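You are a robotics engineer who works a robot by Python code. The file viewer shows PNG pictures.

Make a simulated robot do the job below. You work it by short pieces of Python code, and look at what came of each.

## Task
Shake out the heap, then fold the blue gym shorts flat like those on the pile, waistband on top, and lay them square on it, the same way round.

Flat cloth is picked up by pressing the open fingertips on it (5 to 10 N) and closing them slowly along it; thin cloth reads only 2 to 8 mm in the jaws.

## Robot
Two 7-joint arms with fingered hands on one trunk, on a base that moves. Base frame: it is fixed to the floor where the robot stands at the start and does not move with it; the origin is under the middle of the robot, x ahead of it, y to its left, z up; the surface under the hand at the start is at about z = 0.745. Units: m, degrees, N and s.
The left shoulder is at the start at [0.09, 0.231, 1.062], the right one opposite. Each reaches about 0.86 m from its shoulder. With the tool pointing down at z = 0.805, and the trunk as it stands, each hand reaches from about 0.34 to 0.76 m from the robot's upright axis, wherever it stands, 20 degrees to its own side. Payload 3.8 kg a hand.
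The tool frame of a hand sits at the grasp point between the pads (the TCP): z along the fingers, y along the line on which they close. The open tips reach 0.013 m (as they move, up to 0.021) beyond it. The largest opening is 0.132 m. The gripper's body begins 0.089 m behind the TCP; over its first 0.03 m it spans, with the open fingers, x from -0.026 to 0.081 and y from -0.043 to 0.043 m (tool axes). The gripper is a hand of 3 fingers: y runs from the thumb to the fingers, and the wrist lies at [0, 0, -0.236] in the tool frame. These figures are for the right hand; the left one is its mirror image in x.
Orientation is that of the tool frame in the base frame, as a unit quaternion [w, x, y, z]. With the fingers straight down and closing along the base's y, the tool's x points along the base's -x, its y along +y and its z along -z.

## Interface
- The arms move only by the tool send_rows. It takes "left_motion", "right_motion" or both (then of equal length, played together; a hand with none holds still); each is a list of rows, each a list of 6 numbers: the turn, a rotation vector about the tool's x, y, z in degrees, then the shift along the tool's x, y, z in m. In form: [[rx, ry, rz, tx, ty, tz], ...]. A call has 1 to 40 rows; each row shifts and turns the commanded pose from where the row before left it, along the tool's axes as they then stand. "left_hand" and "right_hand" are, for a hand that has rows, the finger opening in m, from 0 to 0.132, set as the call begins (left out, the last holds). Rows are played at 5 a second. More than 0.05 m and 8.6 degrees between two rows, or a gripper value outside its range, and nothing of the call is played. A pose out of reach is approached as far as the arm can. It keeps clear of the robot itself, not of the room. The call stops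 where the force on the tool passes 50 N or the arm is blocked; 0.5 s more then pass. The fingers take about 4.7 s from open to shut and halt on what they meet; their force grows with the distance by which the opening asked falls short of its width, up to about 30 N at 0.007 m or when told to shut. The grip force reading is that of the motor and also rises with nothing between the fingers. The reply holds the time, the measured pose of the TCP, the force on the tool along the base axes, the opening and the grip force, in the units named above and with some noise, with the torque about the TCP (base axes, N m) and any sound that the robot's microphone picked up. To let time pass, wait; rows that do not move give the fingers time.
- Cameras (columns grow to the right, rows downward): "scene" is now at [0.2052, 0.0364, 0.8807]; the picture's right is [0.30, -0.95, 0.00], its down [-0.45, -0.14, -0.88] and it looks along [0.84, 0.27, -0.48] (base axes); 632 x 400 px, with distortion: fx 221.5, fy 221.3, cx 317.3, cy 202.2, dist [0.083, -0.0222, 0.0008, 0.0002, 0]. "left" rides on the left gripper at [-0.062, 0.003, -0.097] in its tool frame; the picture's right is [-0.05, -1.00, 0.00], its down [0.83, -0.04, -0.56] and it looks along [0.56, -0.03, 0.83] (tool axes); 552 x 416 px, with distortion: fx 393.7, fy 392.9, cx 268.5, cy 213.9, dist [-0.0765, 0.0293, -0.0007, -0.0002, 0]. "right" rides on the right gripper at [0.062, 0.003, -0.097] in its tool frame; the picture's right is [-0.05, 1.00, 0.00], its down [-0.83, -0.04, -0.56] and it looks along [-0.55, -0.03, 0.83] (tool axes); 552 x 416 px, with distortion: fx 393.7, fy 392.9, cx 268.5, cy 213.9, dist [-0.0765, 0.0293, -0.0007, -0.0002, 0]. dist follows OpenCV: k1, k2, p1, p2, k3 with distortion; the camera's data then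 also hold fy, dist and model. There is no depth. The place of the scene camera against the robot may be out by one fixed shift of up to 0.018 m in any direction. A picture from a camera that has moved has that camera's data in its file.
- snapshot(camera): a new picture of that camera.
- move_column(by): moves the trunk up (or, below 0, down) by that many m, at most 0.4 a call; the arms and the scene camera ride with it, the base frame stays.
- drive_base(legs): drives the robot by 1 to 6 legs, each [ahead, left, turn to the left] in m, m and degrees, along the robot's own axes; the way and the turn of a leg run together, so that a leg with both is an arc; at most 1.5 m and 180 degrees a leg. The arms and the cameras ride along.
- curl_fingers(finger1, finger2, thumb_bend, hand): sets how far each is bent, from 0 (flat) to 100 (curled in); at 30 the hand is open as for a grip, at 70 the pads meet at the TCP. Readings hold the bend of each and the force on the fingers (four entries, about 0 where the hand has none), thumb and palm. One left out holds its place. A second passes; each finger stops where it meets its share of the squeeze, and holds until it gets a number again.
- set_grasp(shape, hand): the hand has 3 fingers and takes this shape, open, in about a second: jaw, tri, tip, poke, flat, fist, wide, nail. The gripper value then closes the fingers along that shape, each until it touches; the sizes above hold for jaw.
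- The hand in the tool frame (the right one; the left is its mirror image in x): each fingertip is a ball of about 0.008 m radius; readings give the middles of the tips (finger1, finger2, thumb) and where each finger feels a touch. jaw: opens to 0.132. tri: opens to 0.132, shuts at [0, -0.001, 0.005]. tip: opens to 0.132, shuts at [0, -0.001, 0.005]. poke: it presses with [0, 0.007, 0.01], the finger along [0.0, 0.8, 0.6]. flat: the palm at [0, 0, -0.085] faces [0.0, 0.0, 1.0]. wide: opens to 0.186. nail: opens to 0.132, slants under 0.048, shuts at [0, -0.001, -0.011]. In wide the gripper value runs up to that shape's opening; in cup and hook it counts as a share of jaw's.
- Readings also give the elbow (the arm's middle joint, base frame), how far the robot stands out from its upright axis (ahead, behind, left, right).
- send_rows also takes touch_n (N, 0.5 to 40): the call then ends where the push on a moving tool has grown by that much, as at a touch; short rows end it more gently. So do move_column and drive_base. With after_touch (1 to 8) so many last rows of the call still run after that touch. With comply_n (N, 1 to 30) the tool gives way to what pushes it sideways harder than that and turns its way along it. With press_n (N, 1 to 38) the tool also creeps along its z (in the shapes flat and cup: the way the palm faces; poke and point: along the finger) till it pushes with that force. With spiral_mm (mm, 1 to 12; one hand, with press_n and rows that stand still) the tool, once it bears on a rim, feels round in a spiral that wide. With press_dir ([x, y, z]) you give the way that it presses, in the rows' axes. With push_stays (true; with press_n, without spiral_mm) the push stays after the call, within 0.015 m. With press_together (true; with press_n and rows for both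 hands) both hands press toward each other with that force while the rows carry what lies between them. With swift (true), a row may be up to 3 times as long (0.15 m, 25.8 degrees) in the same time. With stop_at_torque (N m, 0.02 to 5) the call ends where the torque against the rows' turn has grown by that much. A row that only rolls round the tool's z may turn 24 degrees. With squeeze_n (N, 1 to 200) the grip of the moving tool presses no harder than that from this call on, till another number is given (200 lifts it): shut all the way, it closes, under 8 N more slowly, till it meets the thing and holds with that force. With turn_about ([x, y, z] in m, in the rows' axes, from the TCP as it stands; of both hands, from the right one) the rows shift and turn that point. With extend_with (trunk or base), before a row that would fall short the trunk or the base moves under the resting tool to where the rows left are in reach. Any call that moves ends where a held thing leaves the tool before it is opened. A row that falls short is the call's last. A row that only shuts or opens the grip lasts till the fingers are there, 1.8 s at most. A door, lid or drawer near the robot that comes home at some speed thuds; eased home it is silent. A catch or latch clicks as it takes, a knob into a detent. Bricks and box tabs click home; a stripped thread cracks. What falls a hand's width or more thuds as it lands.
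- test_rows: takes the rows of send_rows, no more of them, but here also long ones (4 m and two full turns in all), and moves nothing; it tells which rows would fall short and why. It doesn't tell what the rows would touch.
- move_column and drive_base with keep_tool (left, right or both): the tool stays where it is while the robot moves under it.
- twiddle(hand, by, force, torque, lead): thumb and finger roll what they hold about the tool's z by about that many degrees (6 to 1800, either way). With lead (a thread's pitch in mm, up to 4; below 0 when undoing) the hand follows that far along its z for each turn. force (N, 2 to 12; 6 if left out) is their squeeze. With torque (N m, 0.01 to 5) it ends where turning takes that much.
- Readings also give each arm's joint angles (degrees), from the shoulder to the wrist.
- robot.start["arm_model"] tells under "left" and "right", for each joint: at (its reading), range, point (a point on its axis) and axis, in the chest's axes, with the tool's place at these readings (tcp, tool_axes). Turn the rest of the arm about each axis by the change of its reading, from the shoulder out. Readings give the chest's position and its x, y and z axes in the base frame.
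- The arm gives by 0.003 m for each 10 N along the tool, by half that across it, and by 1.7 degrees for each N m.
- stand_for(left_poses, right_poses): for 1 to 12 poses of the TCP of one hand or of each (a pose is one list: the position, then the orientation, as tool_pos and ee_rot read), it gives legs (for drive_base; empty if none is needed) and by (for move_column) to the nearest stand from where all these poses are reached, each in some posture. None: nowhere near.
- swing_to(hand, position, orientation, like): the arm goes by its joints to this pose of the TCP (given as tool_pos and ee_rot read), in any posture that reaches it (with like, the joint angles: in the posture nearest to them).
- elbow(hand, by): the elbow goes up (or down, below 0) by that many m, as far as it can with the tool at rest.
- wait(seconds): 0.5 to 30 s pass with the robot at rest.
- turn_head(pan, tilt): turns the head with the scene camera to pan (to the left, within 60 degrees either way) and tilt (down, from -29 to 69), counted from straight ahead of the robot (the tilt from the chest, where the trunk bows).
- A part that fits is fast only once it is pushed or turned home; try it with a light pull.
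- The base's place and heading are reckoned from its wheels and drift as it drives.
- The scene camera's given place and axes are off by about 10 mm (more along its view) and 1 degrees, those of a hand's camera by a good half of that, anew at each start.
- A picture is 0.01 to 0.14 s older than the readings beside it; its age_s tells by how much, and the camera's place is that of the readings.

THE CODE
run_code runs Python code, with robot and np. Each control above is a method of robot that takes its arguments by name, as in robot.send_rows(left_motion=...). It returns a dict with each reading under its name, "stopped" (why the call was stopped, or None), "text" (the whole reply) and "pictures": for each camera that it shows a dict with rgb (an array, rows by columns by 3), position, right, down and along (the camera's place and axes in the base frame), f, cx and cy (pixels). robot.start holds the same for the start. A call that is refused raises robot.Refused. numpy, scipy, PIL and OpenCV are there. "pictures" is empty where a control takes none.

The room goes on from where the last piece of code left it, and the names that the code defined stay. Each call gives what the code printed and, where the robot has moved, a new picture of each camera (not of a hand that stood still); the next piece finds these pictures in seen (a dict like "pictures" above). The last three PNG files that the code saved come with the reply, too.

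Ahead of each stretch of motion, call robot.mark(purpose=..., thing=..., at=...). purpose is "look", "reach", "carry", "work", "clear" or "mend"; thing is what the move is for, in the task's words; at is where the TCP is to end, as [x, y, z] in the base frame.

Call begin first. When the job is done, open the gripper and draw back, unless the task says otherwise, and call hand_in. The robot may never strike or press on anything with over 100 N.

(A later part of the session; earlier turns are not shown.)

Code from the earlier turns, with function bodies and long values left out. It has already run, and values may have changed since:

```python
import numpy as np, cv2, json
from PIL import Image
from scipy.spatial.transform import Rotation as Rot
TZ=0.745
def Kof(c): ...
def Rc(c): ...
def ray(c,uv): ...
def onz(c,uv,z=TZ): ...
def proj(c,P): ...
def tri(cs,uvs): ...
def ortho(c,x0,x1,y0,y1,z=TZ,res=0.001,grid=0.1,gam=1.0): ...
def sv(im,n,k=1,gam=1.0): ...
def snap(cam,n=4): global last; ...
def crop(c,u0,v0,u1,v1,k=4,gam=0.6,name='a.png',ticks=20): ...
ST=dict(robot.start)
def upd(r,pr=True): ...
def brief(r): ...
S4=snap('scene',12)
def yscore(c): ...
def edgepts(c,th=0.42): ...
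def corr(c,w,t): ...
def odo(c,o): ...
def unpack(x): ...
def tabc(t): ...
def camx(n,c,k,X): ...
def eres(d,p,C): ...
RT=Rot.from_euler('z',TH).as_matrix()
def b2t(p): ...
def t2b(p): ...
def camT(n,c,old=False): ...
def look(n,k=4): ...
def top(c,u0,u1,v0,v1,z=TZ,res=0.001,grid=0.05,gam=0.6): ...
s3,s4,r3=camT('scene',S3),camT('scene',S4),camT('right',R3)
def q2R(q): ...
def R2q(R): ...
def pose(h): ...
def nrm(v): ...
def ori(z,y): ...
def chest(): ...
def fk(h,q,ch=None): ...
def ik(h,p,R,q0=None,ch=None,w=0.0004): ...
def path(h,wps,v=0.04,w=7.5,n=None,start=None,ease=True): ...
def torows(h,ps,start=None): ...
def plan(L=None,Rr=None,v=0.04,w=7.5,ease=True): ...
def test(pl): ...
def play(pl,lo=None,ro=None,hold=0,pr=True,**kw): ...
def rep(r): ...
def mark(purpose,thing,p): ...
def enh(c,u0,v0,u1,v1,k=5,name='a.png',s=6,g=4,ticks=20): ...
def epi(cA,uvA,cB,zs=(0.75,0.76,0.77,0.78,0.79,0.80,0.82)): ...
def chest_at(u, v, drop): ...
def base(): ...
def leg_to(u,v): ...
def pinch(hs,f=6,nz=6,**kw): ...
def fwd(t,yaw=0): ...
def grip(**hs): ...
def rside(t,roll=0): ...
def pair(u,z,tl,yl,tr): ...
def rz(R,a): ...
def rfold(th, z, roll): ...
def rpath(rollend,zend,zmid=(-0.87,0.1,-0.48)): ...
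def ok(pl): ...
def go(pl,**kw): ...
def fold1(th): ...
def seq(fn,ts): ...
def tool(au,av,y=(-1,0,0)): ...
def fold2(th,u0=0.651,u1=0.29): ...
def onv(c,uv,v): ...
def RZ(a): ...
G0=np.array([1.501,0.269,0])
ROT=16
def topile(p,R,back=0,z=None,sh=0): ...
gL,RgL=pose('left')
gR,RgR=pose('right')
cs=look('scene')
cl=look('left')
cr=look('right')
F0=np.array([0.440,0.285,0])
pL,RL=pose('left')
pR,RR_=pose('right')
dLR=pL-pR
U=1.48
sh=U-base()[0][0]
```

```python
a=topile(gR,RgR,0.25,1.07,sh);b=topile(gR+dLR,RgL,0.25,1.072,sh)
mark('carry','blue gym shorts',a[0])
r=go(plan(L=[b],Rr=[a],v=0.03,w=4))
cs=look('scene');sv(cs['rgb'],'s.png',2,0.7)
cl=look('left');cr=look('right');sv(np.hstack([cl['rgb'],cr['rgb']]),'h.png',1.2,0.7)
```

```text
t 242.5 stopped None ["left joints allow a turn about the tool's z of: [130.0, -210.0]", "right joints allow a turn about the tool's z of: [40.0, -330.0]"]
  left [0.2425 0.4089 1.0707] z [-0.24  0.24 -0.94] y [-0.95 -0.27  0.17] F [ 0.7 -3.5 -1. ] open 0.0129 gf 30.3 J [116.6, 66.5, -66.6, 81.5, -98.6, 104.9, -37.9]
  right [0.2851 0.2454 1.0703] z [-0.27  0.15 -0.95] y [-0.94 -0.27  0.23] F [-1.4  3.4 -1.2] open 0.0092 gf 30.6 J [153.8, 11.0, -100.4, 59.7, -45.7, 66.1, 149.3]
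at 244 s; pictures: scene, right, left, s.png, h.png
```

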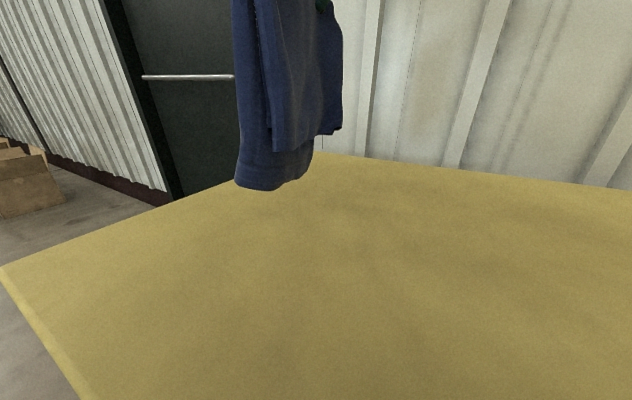

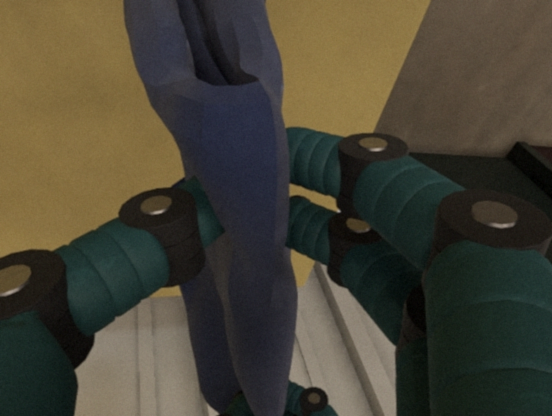

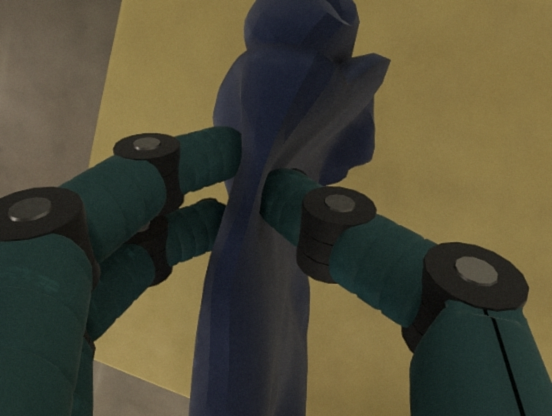

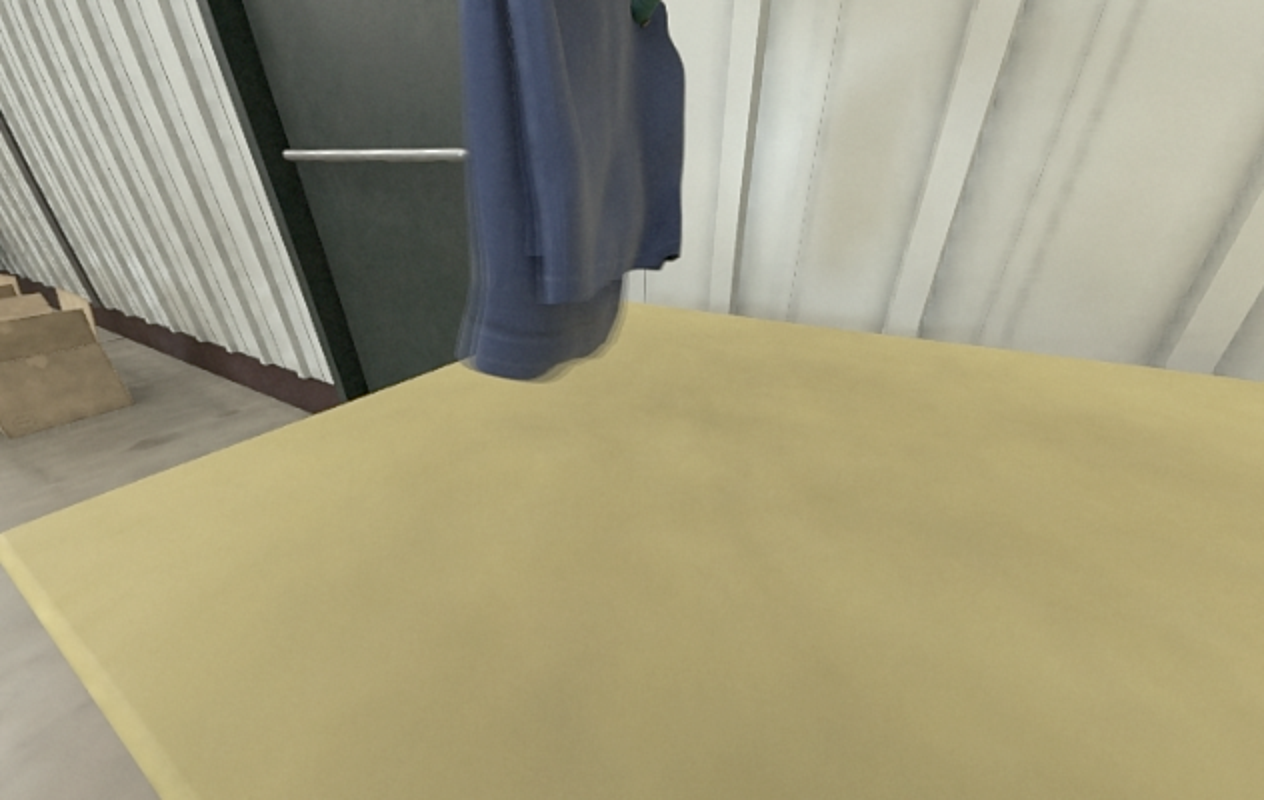

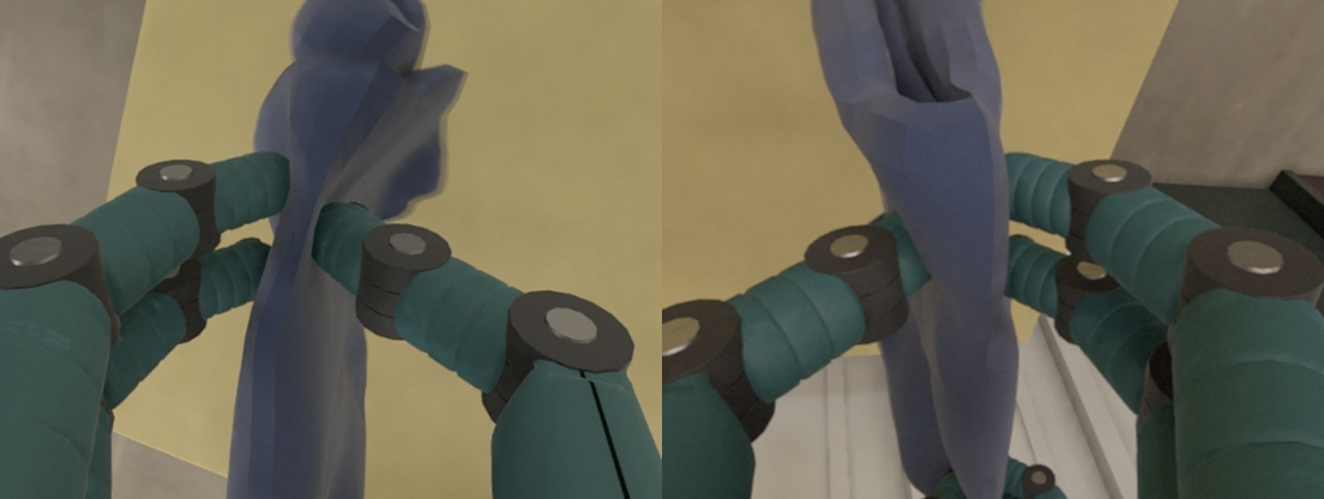

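```python
mark('look','pile',pose('right')[0])
r=upd(robot.turn_head(pan=-55,tilt=28),False)
cs=look('scene');sv(cs['rgb'],'s.png',2,0.7)
print(cs['position'])
```

```text
[ 0.6238 -0.0219  0.9576]
at 246 s; pictures: scene, s.png
```

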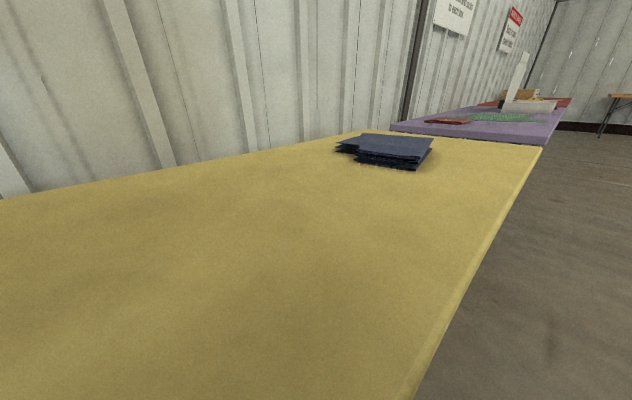

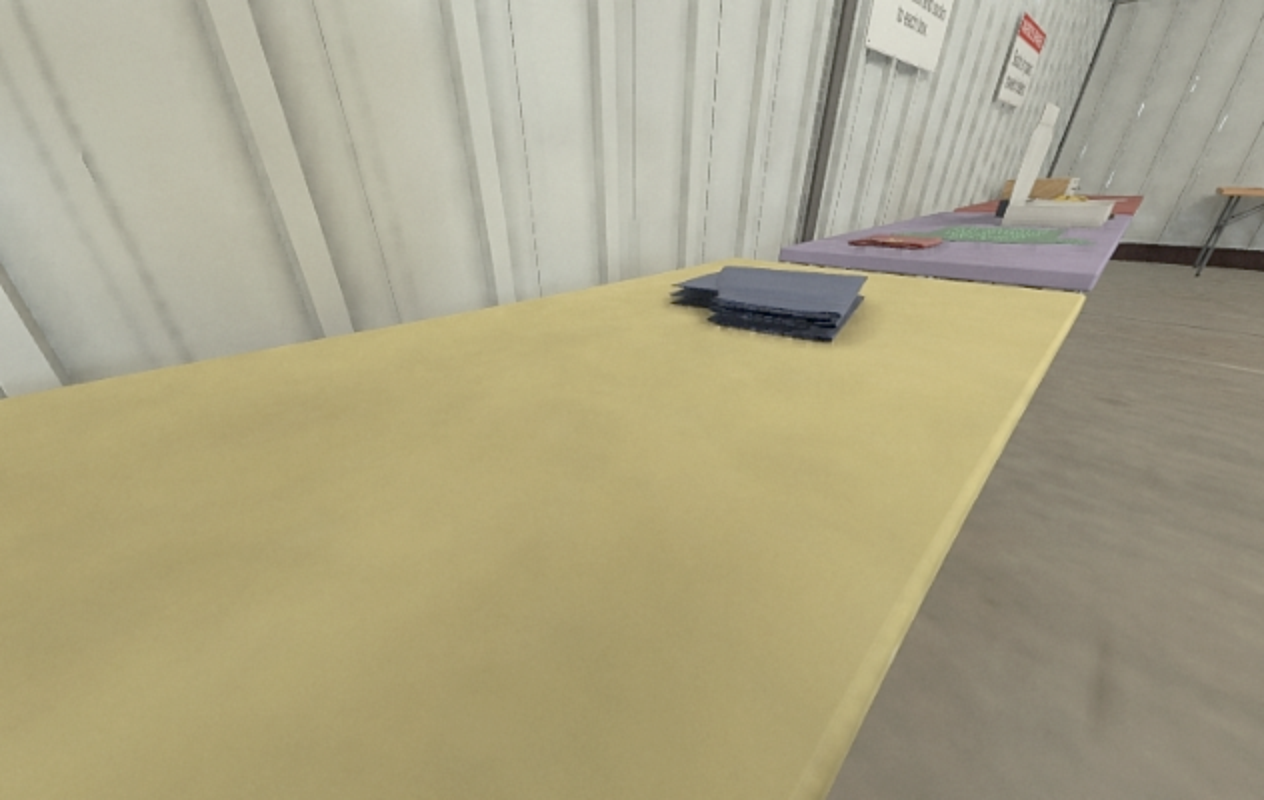

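```python
Image.fromarray(robot.start['pictures']['scene']['rgb']).resize((1264,800)).save('st.png')
print(robot.start['stands out'])
def laypl(sh,pts=((0.22,1.03),(0.10,0.91),(0,0.825))):
    A=[topile(gR,RgR,b,z,sh) for b,z in pts];B=[topile(gR+dLR,RgL,b,z+0.002,sh) for b,z in pts]
    return plan(L=B,Rr=A,v=0.03,w=4)
for U in (1.32,1.36,1.40,1.44,1.48):
    print(U,ok(laypl(U-base()[0][0])))
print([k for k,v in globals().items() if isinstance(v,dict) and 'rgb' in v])
```

```text
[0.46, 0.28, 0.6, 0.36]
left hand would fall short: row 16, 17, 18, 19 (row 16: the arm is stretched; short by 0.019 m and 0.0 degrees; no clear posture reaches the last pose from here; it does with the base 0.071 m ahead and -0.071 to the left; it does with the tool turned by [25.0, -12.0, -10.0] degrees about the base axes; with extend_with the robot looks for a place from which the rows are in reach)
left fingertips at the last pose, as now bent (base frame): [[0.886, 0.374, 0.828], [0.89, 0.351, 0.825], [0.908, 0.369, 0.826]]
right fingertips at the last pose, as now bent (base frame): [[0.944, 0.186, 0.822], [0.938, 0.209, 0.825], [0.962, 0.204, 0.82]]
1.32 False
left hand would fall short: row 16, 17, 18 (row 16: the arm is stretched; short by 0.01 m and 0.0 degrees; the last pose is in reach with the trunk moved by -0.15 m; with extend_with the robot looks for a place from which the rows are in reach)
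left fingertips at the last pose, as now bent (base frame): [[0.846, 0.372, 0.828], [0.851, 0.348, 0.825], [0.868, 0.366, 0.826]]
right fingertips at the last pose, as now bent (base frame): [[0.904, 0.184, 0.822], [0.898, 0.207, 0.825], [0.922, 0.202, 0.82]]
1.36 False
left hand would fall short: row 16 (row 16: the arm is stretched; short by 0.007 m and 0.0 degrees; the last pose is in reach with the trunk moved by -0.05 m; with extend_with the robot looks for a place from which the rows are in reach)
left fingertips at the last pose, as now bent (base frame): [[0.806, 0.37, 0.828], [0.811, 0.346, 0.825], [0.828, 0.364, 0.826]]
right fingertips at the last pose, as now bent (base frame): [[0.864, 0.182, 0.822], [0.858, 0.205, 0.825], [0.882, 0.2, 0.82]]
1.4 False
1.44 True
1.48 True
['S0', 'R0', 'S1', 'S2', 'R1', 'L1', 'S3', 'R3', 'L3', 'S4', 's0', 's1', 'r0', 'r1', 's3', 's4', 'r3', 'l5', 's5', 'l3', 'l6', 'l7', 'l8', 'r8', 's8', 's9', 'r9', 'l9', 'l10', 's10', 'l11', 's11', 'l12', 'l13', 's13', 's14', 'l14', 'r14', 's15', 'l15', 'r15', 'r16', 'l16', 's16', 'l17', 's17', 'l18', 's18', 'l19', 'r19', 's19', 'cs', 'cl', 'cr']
at 246 s; pictures: scene, st.png
```

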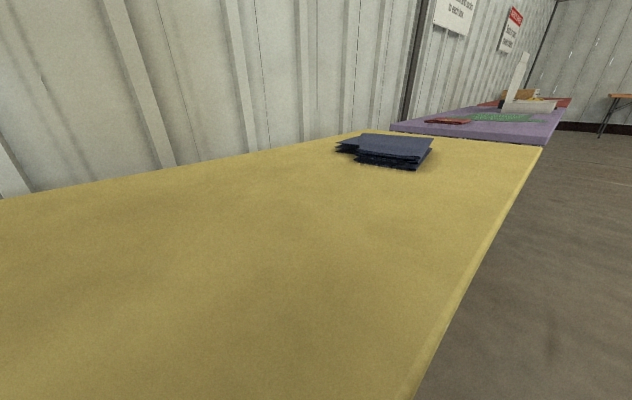

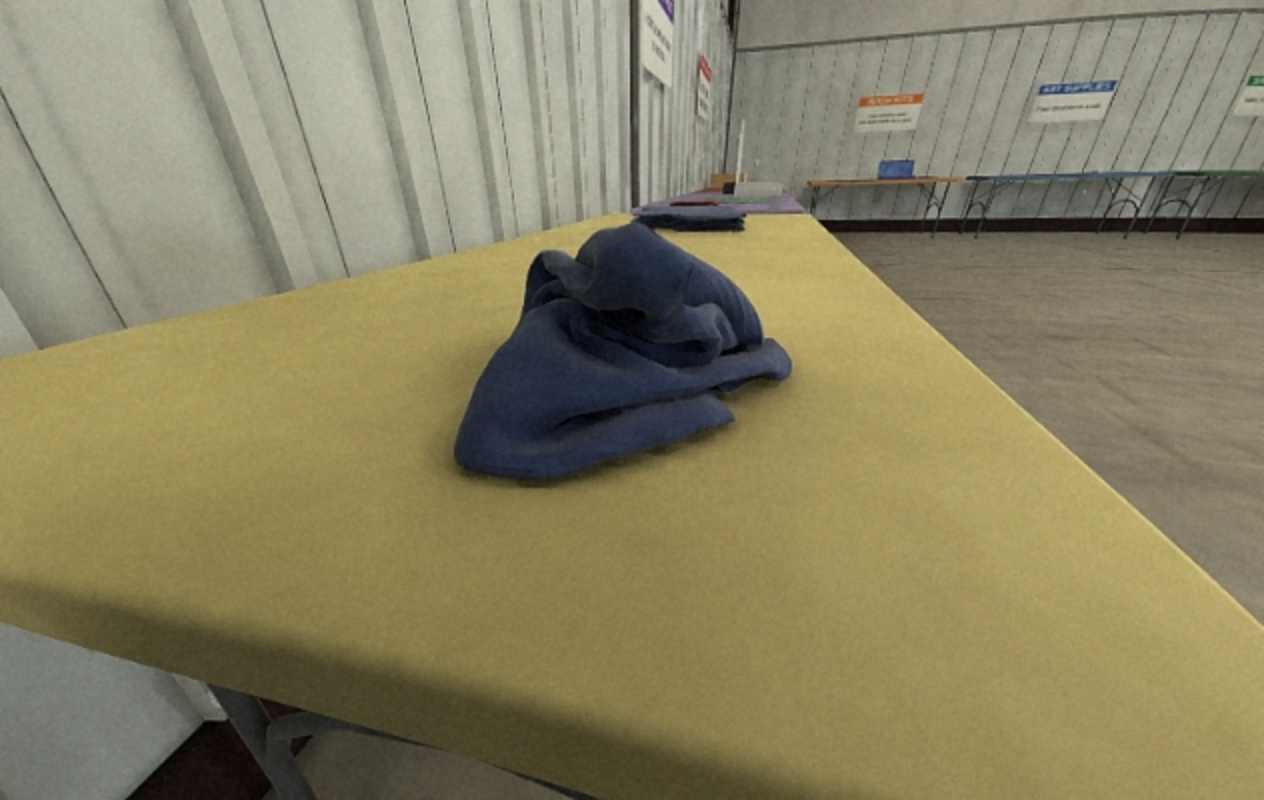

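```python
ims=[globals()[k]['rgb'] for k in('S1','S2','S3','S4','s0','s1')]
im=np.vstack([np.hstack(ims[0:2]),np.hstack(ims[2:4]),np.hstack(ims[4:6])]).astype(np.uint8)
sv(im,'a.png',1,0.6)
print(robot.start['text'])
```

```text
time_s: 0.0
left_tool_pos: [0.3755, 0.3398, 1.0464]
left_ee_rot: [-0.003, 0.002, 1.0, 0.001]
left_contact_force: [0.0, 0.0, 0.0]
left_ft_torque: [0.0, 0.0, 0.0]
left_opening: 0.1318
left_gripper_force: 0.0
left_shape: jaw
left_bend: [30.0, 30.0, 30.0]
left_finger forces: [0.0, 0.0, 0.0, 0.0, 0.0, 0.1]
left_fingertips: [[-0.0119, 0.0738, 0.0051], [0.0121, 0.0743, 0.0048], [0.0002, -0.075, 0.0042]]
left_joint angles: [160.4, 104.4, -96.8, 116.4, -58.9, 109.7, -42.6]
left_elbow: [0.172, 0.5249, 1.17]
right_tool_pos: [0.3741, -0.0117, 1.0536]
right_ee_rot: [0.001, 0.004, 1.0, -0.003]
right_contact_force: [0.0, 0.0, 0.0]
right_ft_torque: [0.0, 0.0, 0.0]
right_opening: 0.1318
right_gripper_force: 0.1
right_shape: jaw
right_bend: [30.0, 30.0, 30.0]
right_finger forces: [0.0, 0.0, 0.1, 0.0, 0.0, 0.0]
right_fingertips: [[0.0123, 0.0734, 0.0054], [-0.0123, 0.0734, 0.005], [0.0002, -0.0752, 0.0041]]
right_joint angles: [149.6, 50.5, -75.0, 104.7, 125.6, -97.0, 0.9]
right_elbow: [0.3521, -0.3041, 1.238]
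trunk travel left (down, up): [-0.343, 0.138]
robot x, y, heading: [0.0029, 0.0004, 0.1]
stands out: [0.46, 0.28, 0.6, 0.36]
chest position: [0.0478, 0.0001, 1.0425]
chest axes: [[0.8695, 0.0, -0.4939], [0.0, 1.0, 0.0], [0.4939, 0.0, 0.8695]]
head pan, tilt: [17.6, 28.4]
at 246 s; pictures: a.png
```

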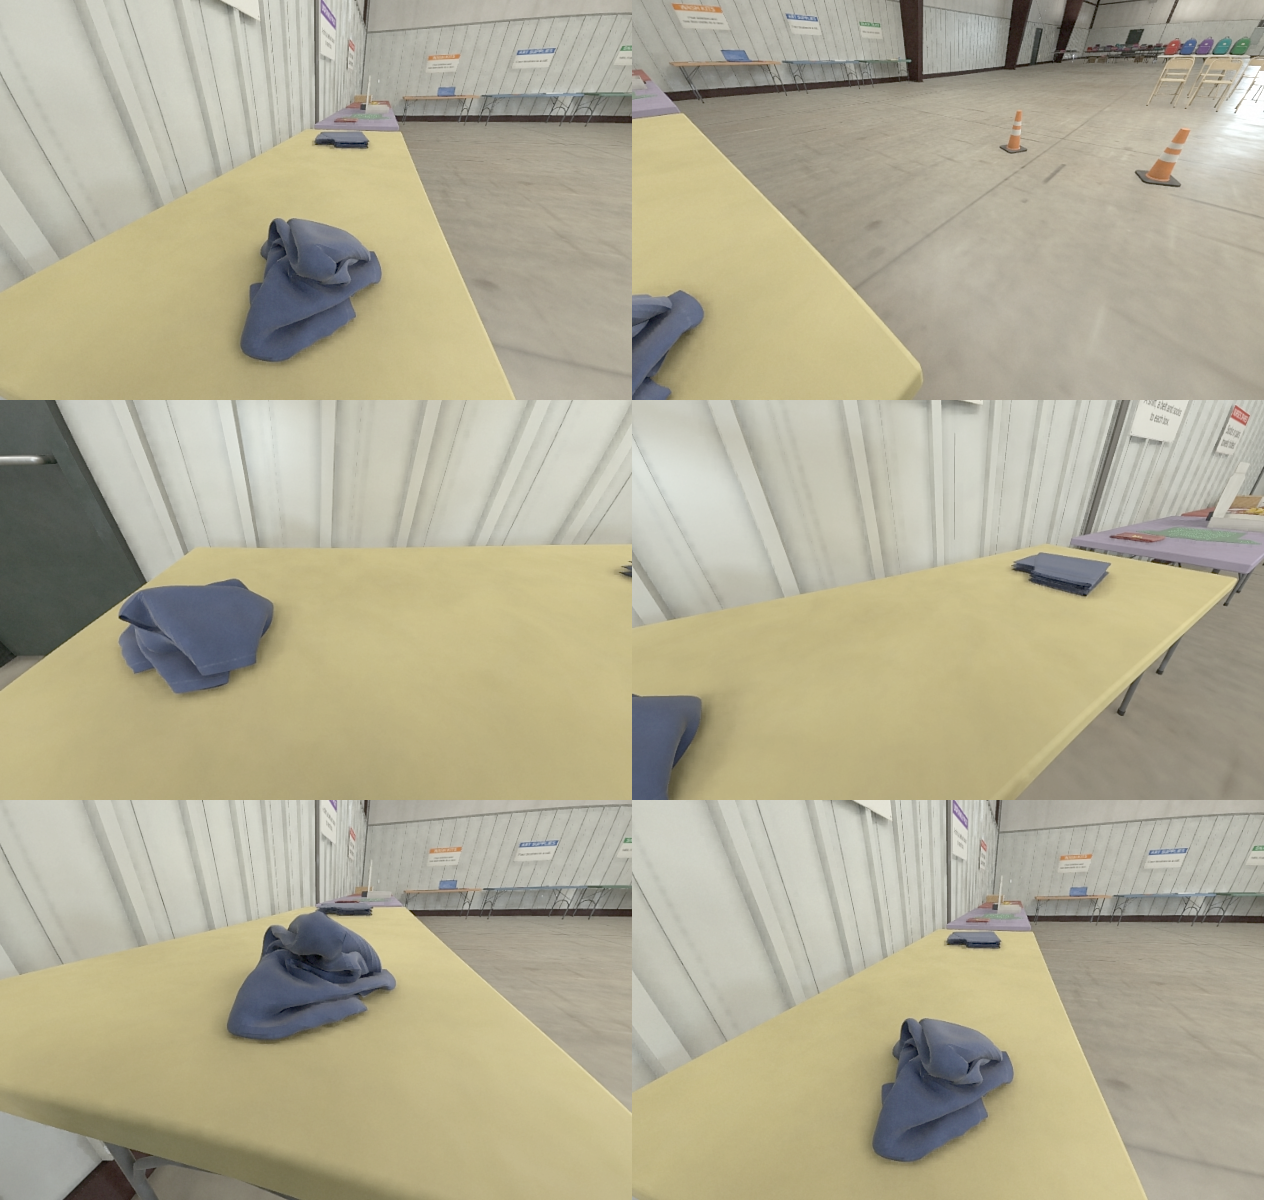

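```python
print(s4['position'],np.abs(s4['rgb'].astype(float)-S4['rgb']).mean())
crop(s4,440,180,632,340,5)
for uv in[(489,315),(527,273),(595,205)]: print(onz(s4,uv,0))
print(onz(s4,(603,178),TZ))
```

```text
[ 0.5299 -0.0854  1.0563] 0.0
[[1.7155 0.0913 0.    ]]
[[2.2436 0.0973 0.    ]]
[[3.9017 0.0902 0.    ]]
[[1.8542 0.0016 0.745 ]]
at 246 s; pictures: a.png
```

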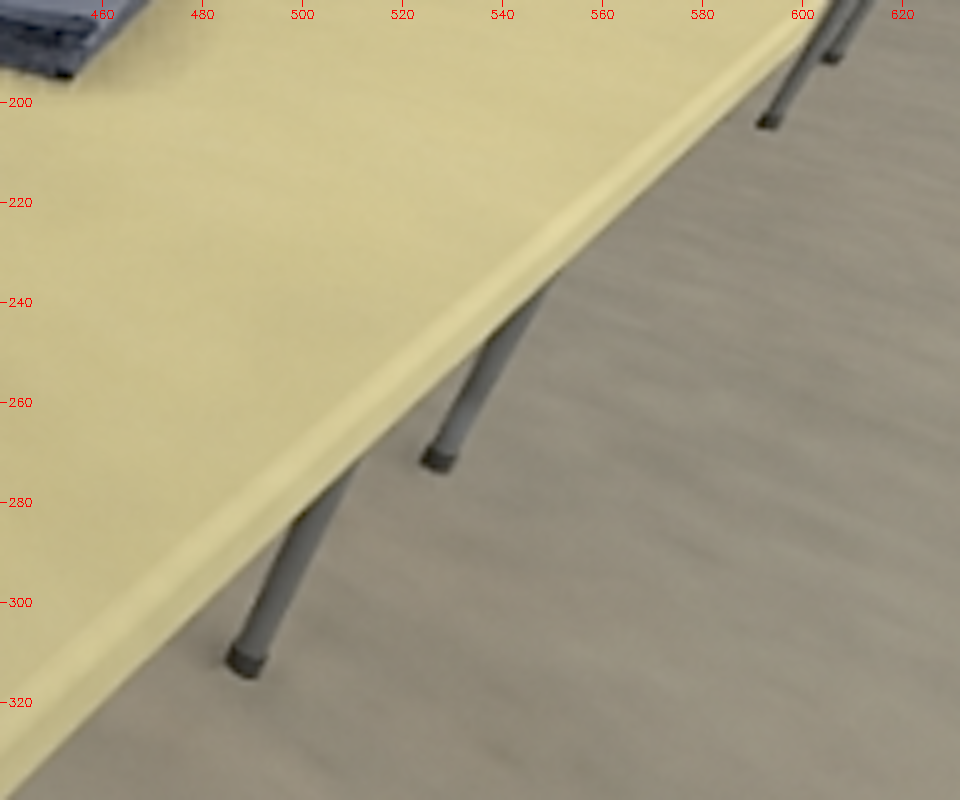

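```python
U=1.45
mark('carry','blue gym shorts',pose('right')[0]+np.array([U-base()[0][0],0,0]))
r=upd(robot.drive_base(legs=[leg_to(U,-0.203)]),False);rep(r);print(base())
r=upd(robot.turn_head(pan=15,tilt=28),False)
cs=look('scene');sv(cs['rgb'],'s.png',2,0.7)
cl=look('left');cr=look('right');sv(np.hstack([cl['rgb'],cr['rgb']]),'h.png',1.2,0.7)
```

```text
t 254.1 stopped None []
  left [1.1411 0.4077 1.0705] z [-0.24  0.24 -0.94] y [-0.95 -0.26  0.17] F [ 1.  -3.6 -1.1] open 0.0129 gf 30.1 J [116.7, 66.3, -66.7, 81.2, -98.7, 105.1, -37.5]
  right [1.182  0.2436 1.0706] z [-0.27  0.15 -0.95] y [-0.94 -0.26  0.23] F [-1.1  3.5 -1.3] open 0.0093 gf 30.1 J [153.7, 11.0, -100.4, 59.8, -45.7, 66.0, 149.3]
(array([ 1.4341, -0.2029]), np.float64(89.90999134748066))
at 256 s; pictures: scene, right, left, s.png, h.png
```

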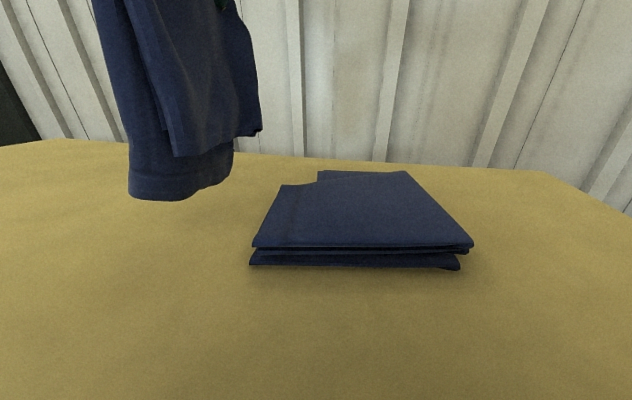

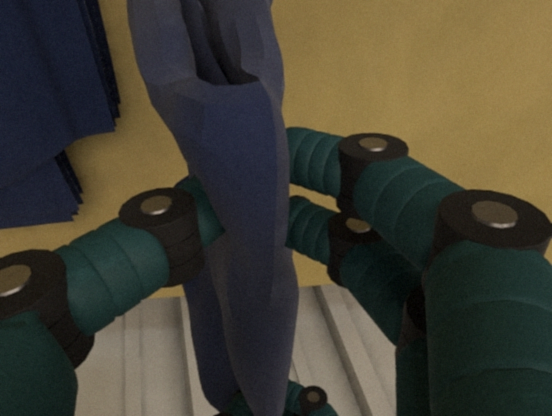

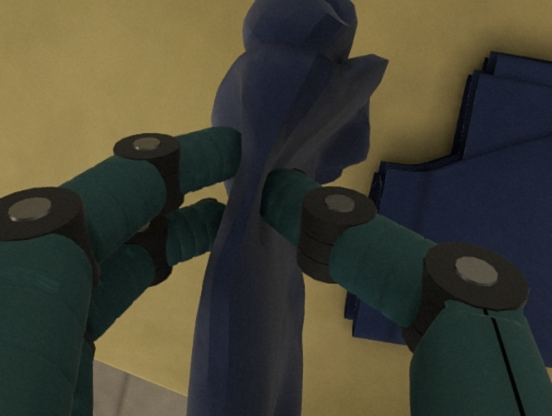

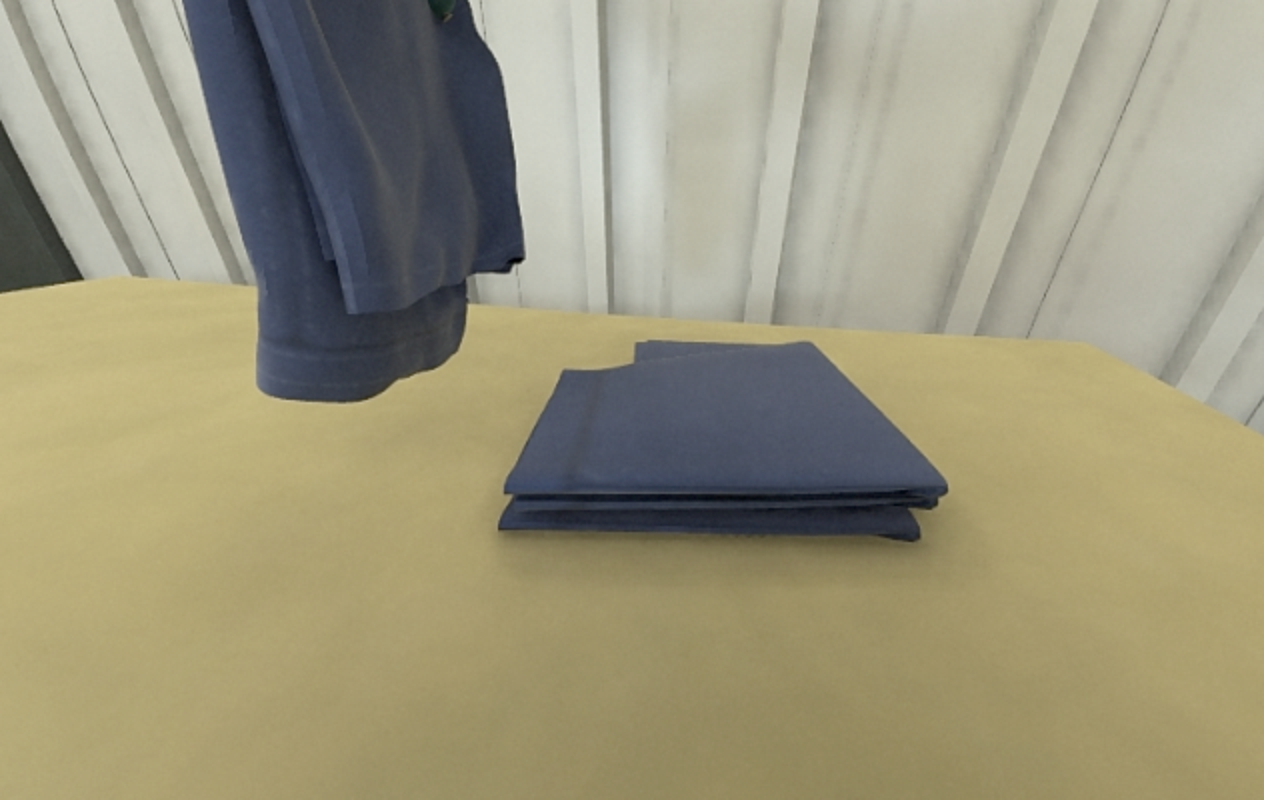

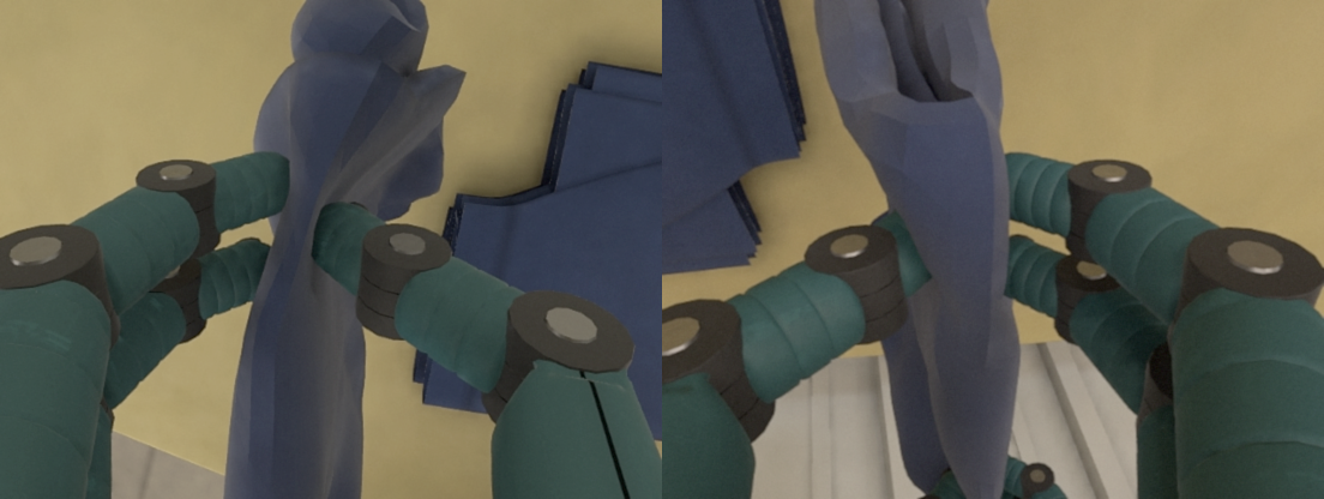

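```python
s20=look('scene',8);l20=look('left',8);r20=look('right',8)
crop(s20,230,150,490,290,5,name='a.png')
crop(l20,330,30,552,390,3,name='b.png')
crop(r20,0,0,180,250,4,name='c.png')
```

```text
at 256 s; pictures: a.png, b.png, c.png
```

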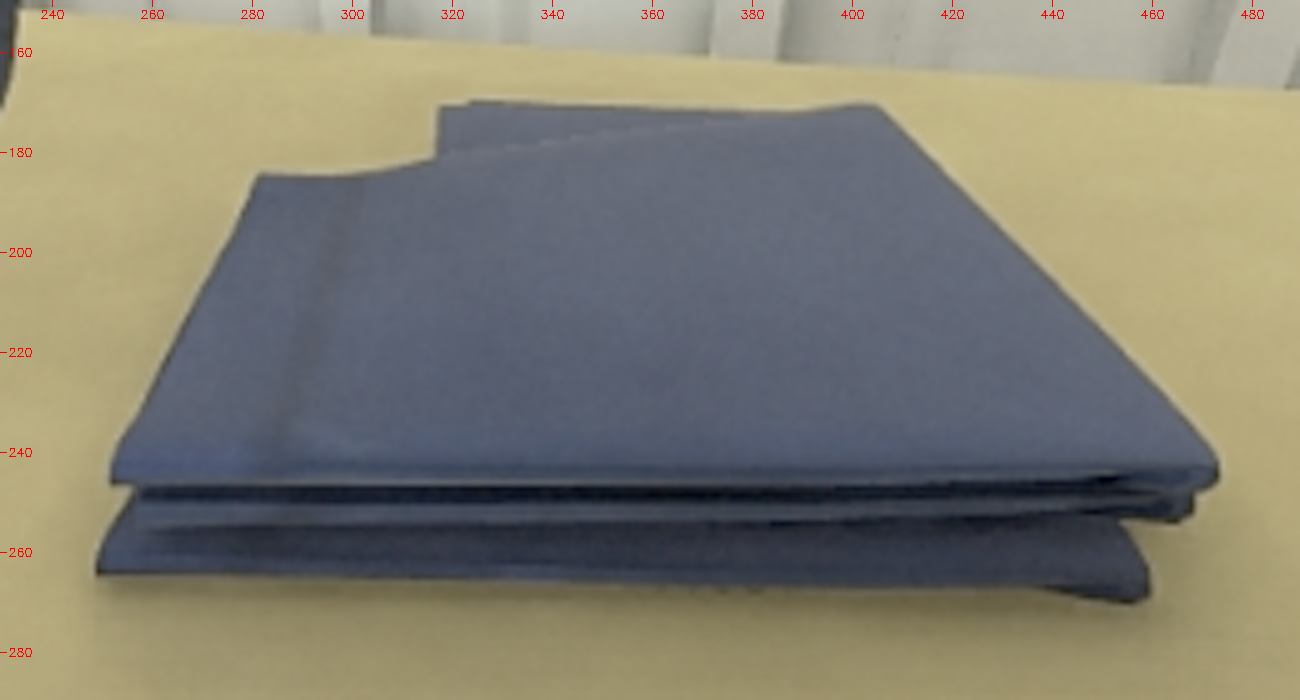

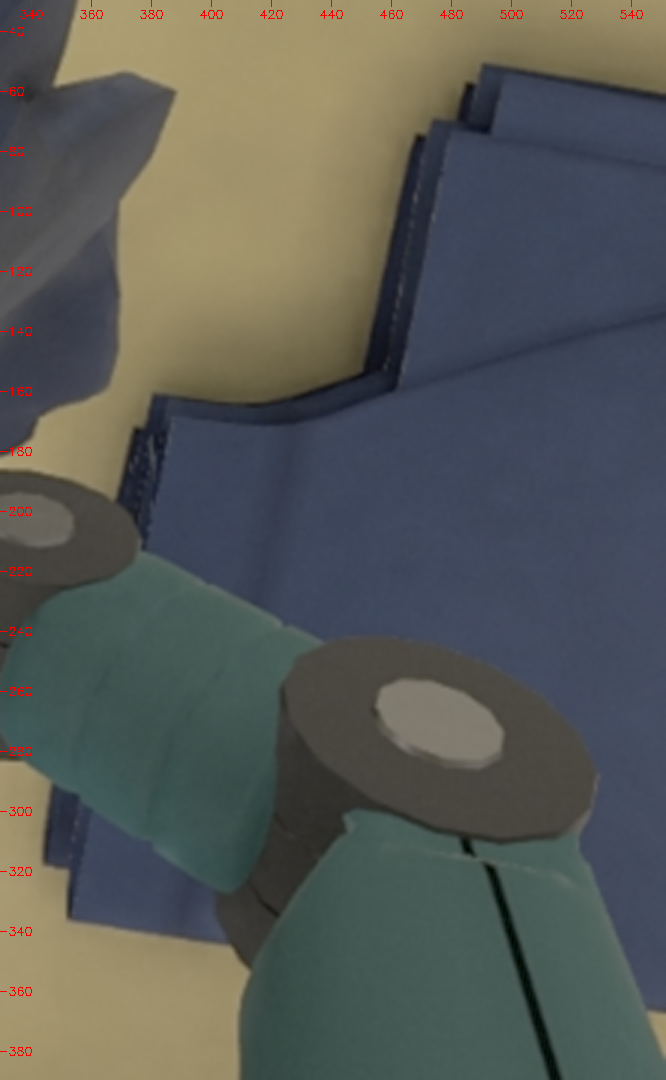

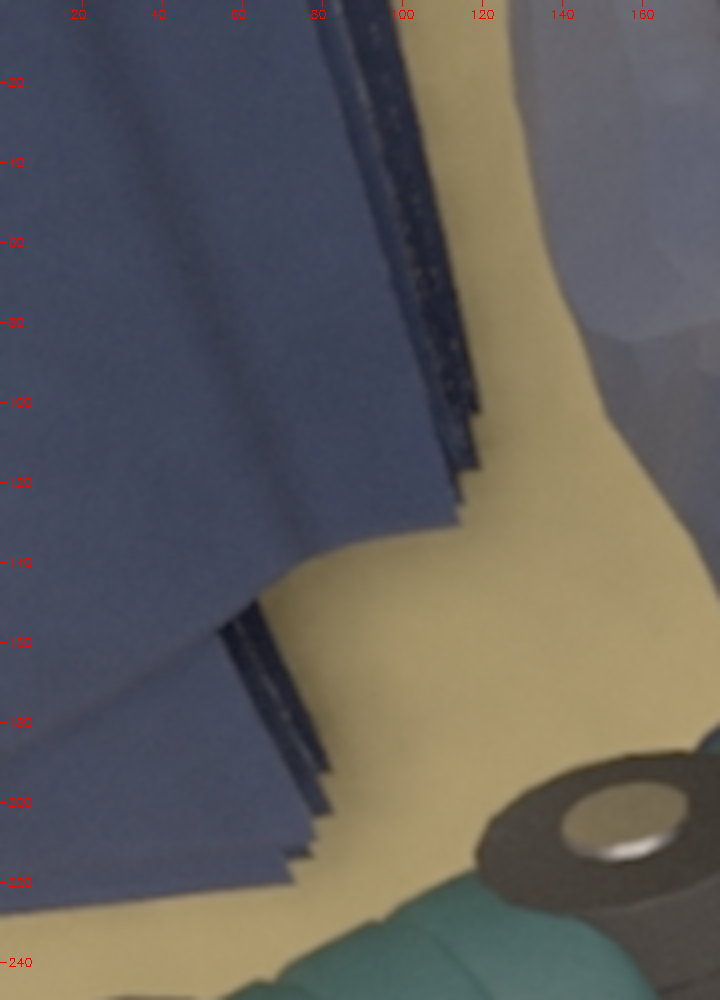

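```python
print('waist far',tri([s20,l20,r20],[(281,184.3),(386,168.5),(114.3,130.3)]),tri([l20,r20],[(386,168.5),(114.3,130.3)]),tri([s20,l20],[(281,184.3),(386,168.5)]))
print('waist near',tri([s20,l20],[(251.5,245.5),(352,335.5)]))
print('hem far',tri([s20,l20,r20],[(317,170.5),(479,73.5),(77,208)]), tri([s20,l20,r20],[(323.5,169.5),(497,57),(73,220)]))
for z in(0.78,0.785,0.79,0.795,0.80):
    print(z,onz(s20,[(251.5,245.5),(281,184.3),(473,243),(405,170.3),(317,170.5)],z)[:,:2].round(3).tolist())
print('table corner',onz(s20,(543,171),TZ), 'bottom',onz(s20,[(248.5,264),(459,269)],TZ+0.003))
```

```text
waist far (array([1.2268, 0.3986, 0.7861]), [0.0035, 0.0031, 0.0052]) (array([1.2292, 0.4008, 0.7776]), [0.0027, 0.0027]) (array([1.2237, 0.4007, 0.7867]), [0.0013, 0.0013])
waist near (array([1.2648, 0.2096, 0.779 ]), [0.0017, 0.0017])
hem far (array([1.2731, 0.5084, 0.7842]), [0.0026, 0.0036, 0.0055]) (array([1.2824, 0.5287, 0.7816]), [0.0015, 0.0027, 0.0027])
0.78 [[1.264, 0.208], [1.216, 0.415], [1.537, 0.287], [1.479, 0.579], [1.266, 0.526]]
0.785 [[1.268, 0.202], [1.221, 0.404], [1.533, 0.279], [1.477, 0.563], [1.27, 0.511]]
0.79 [[1.272, 0.196], [1.226, 0.392], [1.53, 0.271], [1.475, 0.546], [1.274, 0.497]]
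0.795 [[1.276, 0.19], [1.232, 0.381], [1.526, 0.263], [1.473, 0.53], [1.278, 0.482]]
0.8 [[1.28, 0.185], [1.237, 0.369], [1.522, 0.255], [1.471, 0.514], [1.282, 0.467]]
table corner [[1.851  0.7645 0.745 ]] bottom [[1.2554 0.2071 0.748 ]
 [1.5247 0.2703 0.748 ]]
at 256 s; pictures: none, as the robot has not moved
```

```python
a=top(s20,1.15,1.62,0.15,0.62,0.785,0.001);b=top(l20,1.15,1.62,0.15,0.62,0.785,0.001)
Image.fromarray(np.hstack([a,b])).save('a.png')
ims=[top(globals()[k],0.10,0.57,0.2,0.67,0.76,0.001) for k in('l17','l18','s18')]
Image.fromarray(np.hstack(ims)).save('b.png')
ims=[top(globals()[k],0.10,0.57,0.2,0.67,0.76,0.001) for k in('l19','r19','s19')]
Image.fromarray(np.hstack(ims)).save('c.png')
```

```text
at 256 s; pictures: a.png, b.png, c.png
```

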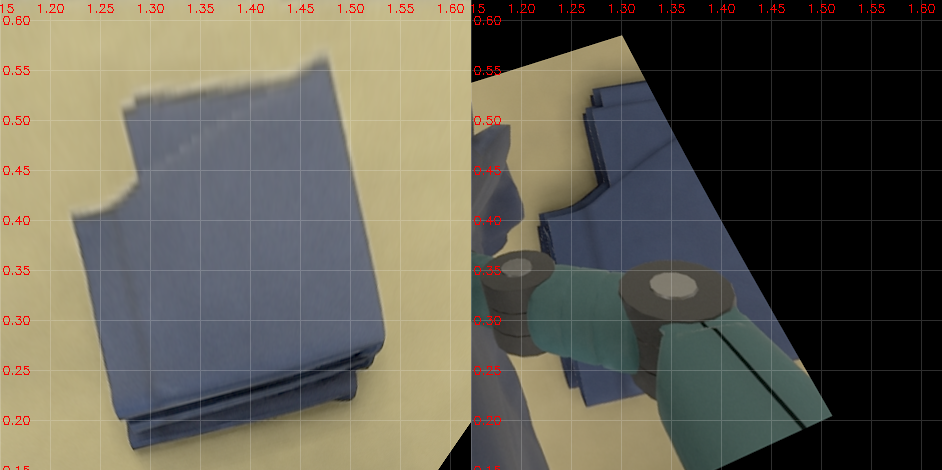

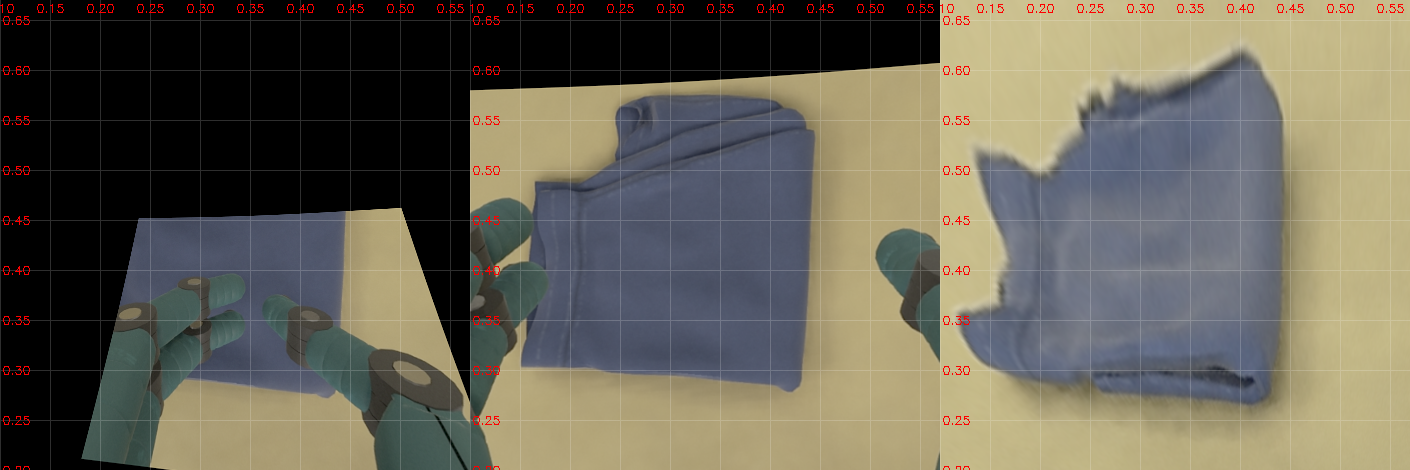

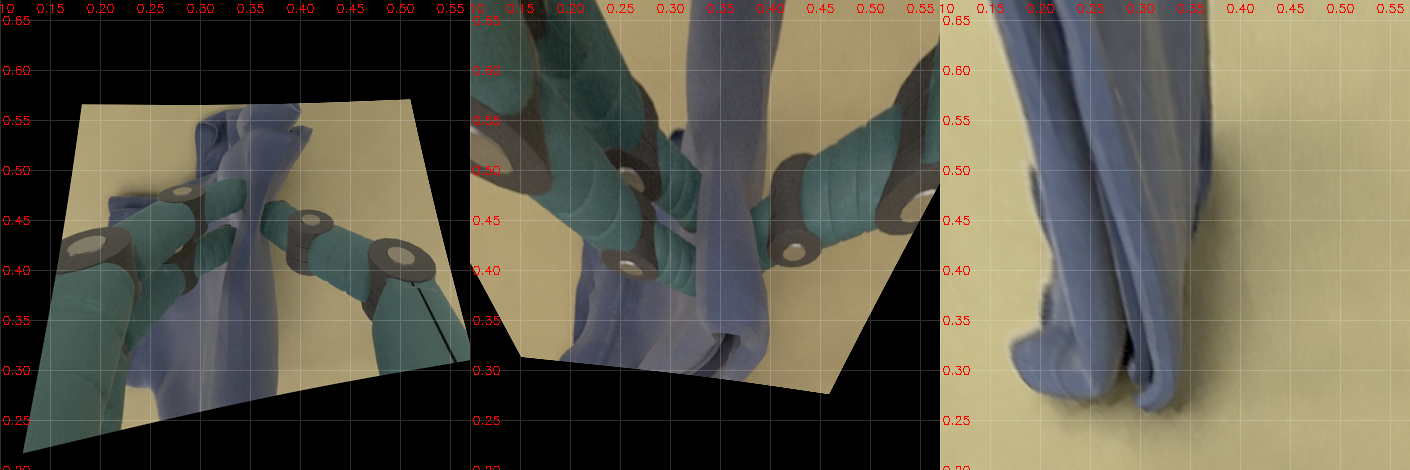

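```python
pL,RL=pose('left');pR,RR_=pose('right')
e=np.array([np.cos(np.radians(14)),np.sin(np.radians(14)),0]);n_=np.array([-e[1],e[0],0])
def onplane(c,uv,p0,n):
    d=ray(c,uv)[0];o=c['position'];return o+d*((p0-o)@n)/(d@n)
crop(s20,80,0,300,220,4,name='a.png')
for nm,uv,off in[('hem near',(174,156),0.01),('hem near2',(163,129),0.005),('hem far',(261,130),0.01),('waist near',(130,196),-0.015),('waist far',(233,155),-0.015)]:
    print(nm,[ (onplane(s20,uv,pR+e*o,e)-pR).round(3).tolist() for o in(off-0.015,off,off+0.015)])
for lat in(-0.05,-0.04,-0.03):
    print(lat,[( (onplane(s20,uv,pR+n_*lat,n_)-pR)@np.c_[e,n_,[0,0,1]]).round(3).tolist() for uv in[(174,156),(163,129),(130,196)]])
```

```text
hem near [[0.004, -0.037, -0.18], [0.024, -0.055, -0.174], [0.044, -0.074, -0.168]]
hem near2 [[-0.002, -0.034, -0.151], [0.018, -0.052, -0.148], [0.038, -0.071, -0.145]]
hem far [[-0.09, 0.341, -0.208], [-0.062, 0.288, -0.199], [-0.033, 0.236, -0.191]]
waist near [[-0.01, -0.086, -0.209], [0.009, -0.098, -0.202], [0.027, -0.11, -0.194]]
waist far [[-0.075, 0.178, -0.236], [-0.052, 0.145, -0.227], [-0.028, 0.112, -0.217]]
-0.05 [[0.004, -0.05, -0.176], [0.001, -0.05, -0.149], [-0.058, -0.05, -0.223]]
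-0.04 [[-0.003, -0.04, -0.179], [-0.005, -0.04, -0.15], [-0.068, -0.04, -0.228]]
-0.03 [[-0.009, -0.03, -0.181], [-0.012, -0.03, -0.152], [-0.077, -0.03, -0.233]]
at 256 s; pictures: a.png
```

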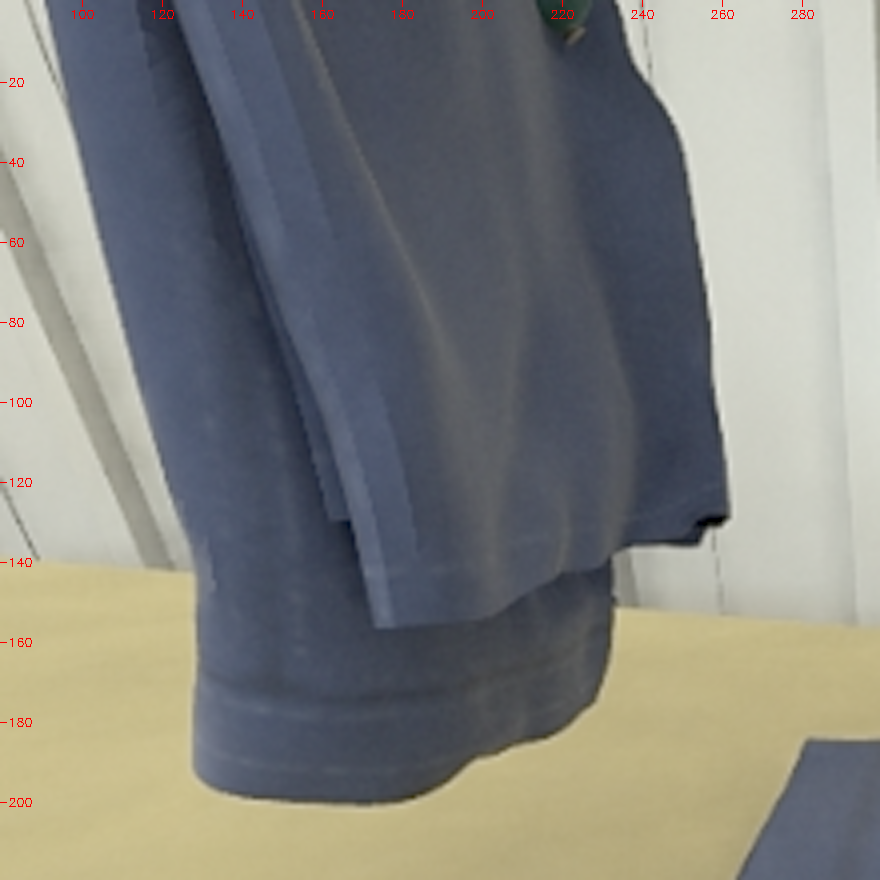

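```python
G0=np.array([1.529,0.277,0])
PTS=((0.20,1.03),(0.18,0.975),(0.12,0.925),(0.05,0.865),(0,0.82))
for sh in(0,0.03,0.05,0.07,0.10):
    print('--',sh,ok(laypl(sh,PTS)))
print(ST['chest position'],ST['chest axes'],ST['stands out'])
def posev(p,R):
    q=Rot.from_matrix(RT@R).as_quat();return [float(x) for x in list(t2b(p))+[q[3],q[0],q[1],q[2]]]
print(robot.stand_for(left_poses=[posev(*topile(gR+dLR,RgL,b,z)) for b,z in PTS],right_poses=[posev(*topile(gR,RgR,b,z)) for b,z in PTS])['text'])
```

```text
left hand would fall short: row 16, 17 (row 16: the arm is stretched; short by 0.003 m and 0.0 degrees; the last pose is in reach with the trunk moved by -0.05 m; with extend_with the robot looks for a place from which the rows are in reach)
left fingertips at the last pose, as now bent (base frame): [[1.69, 0.421, 0.823], [1.694, 0.397, 0.821], [1.712, 0.415, 0.821]]
right fingertips at the last pose, as now bent (base frame): [[1.747, 0.236, 0.817], [1.741, 0.259, 0.82], [1.765, 0.254, 0.815]]
-- 0 False
-- 0.03 True
-- 0.05 True
-- 0.07 True
-- 0.1 True
[1.7253, -0.235, 1.1082] [[-0.0454, 0.9201, -0.3891], [-0.9988, -0.0494, -0.0001], [-0.0193, 0.3886, 0.9212]] [0.67, 0.28, 0.48, 0.31]
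legs: [[0.075, -0.075, 0.0]]
by: 0.0
at 256 s; pictures: scene
```

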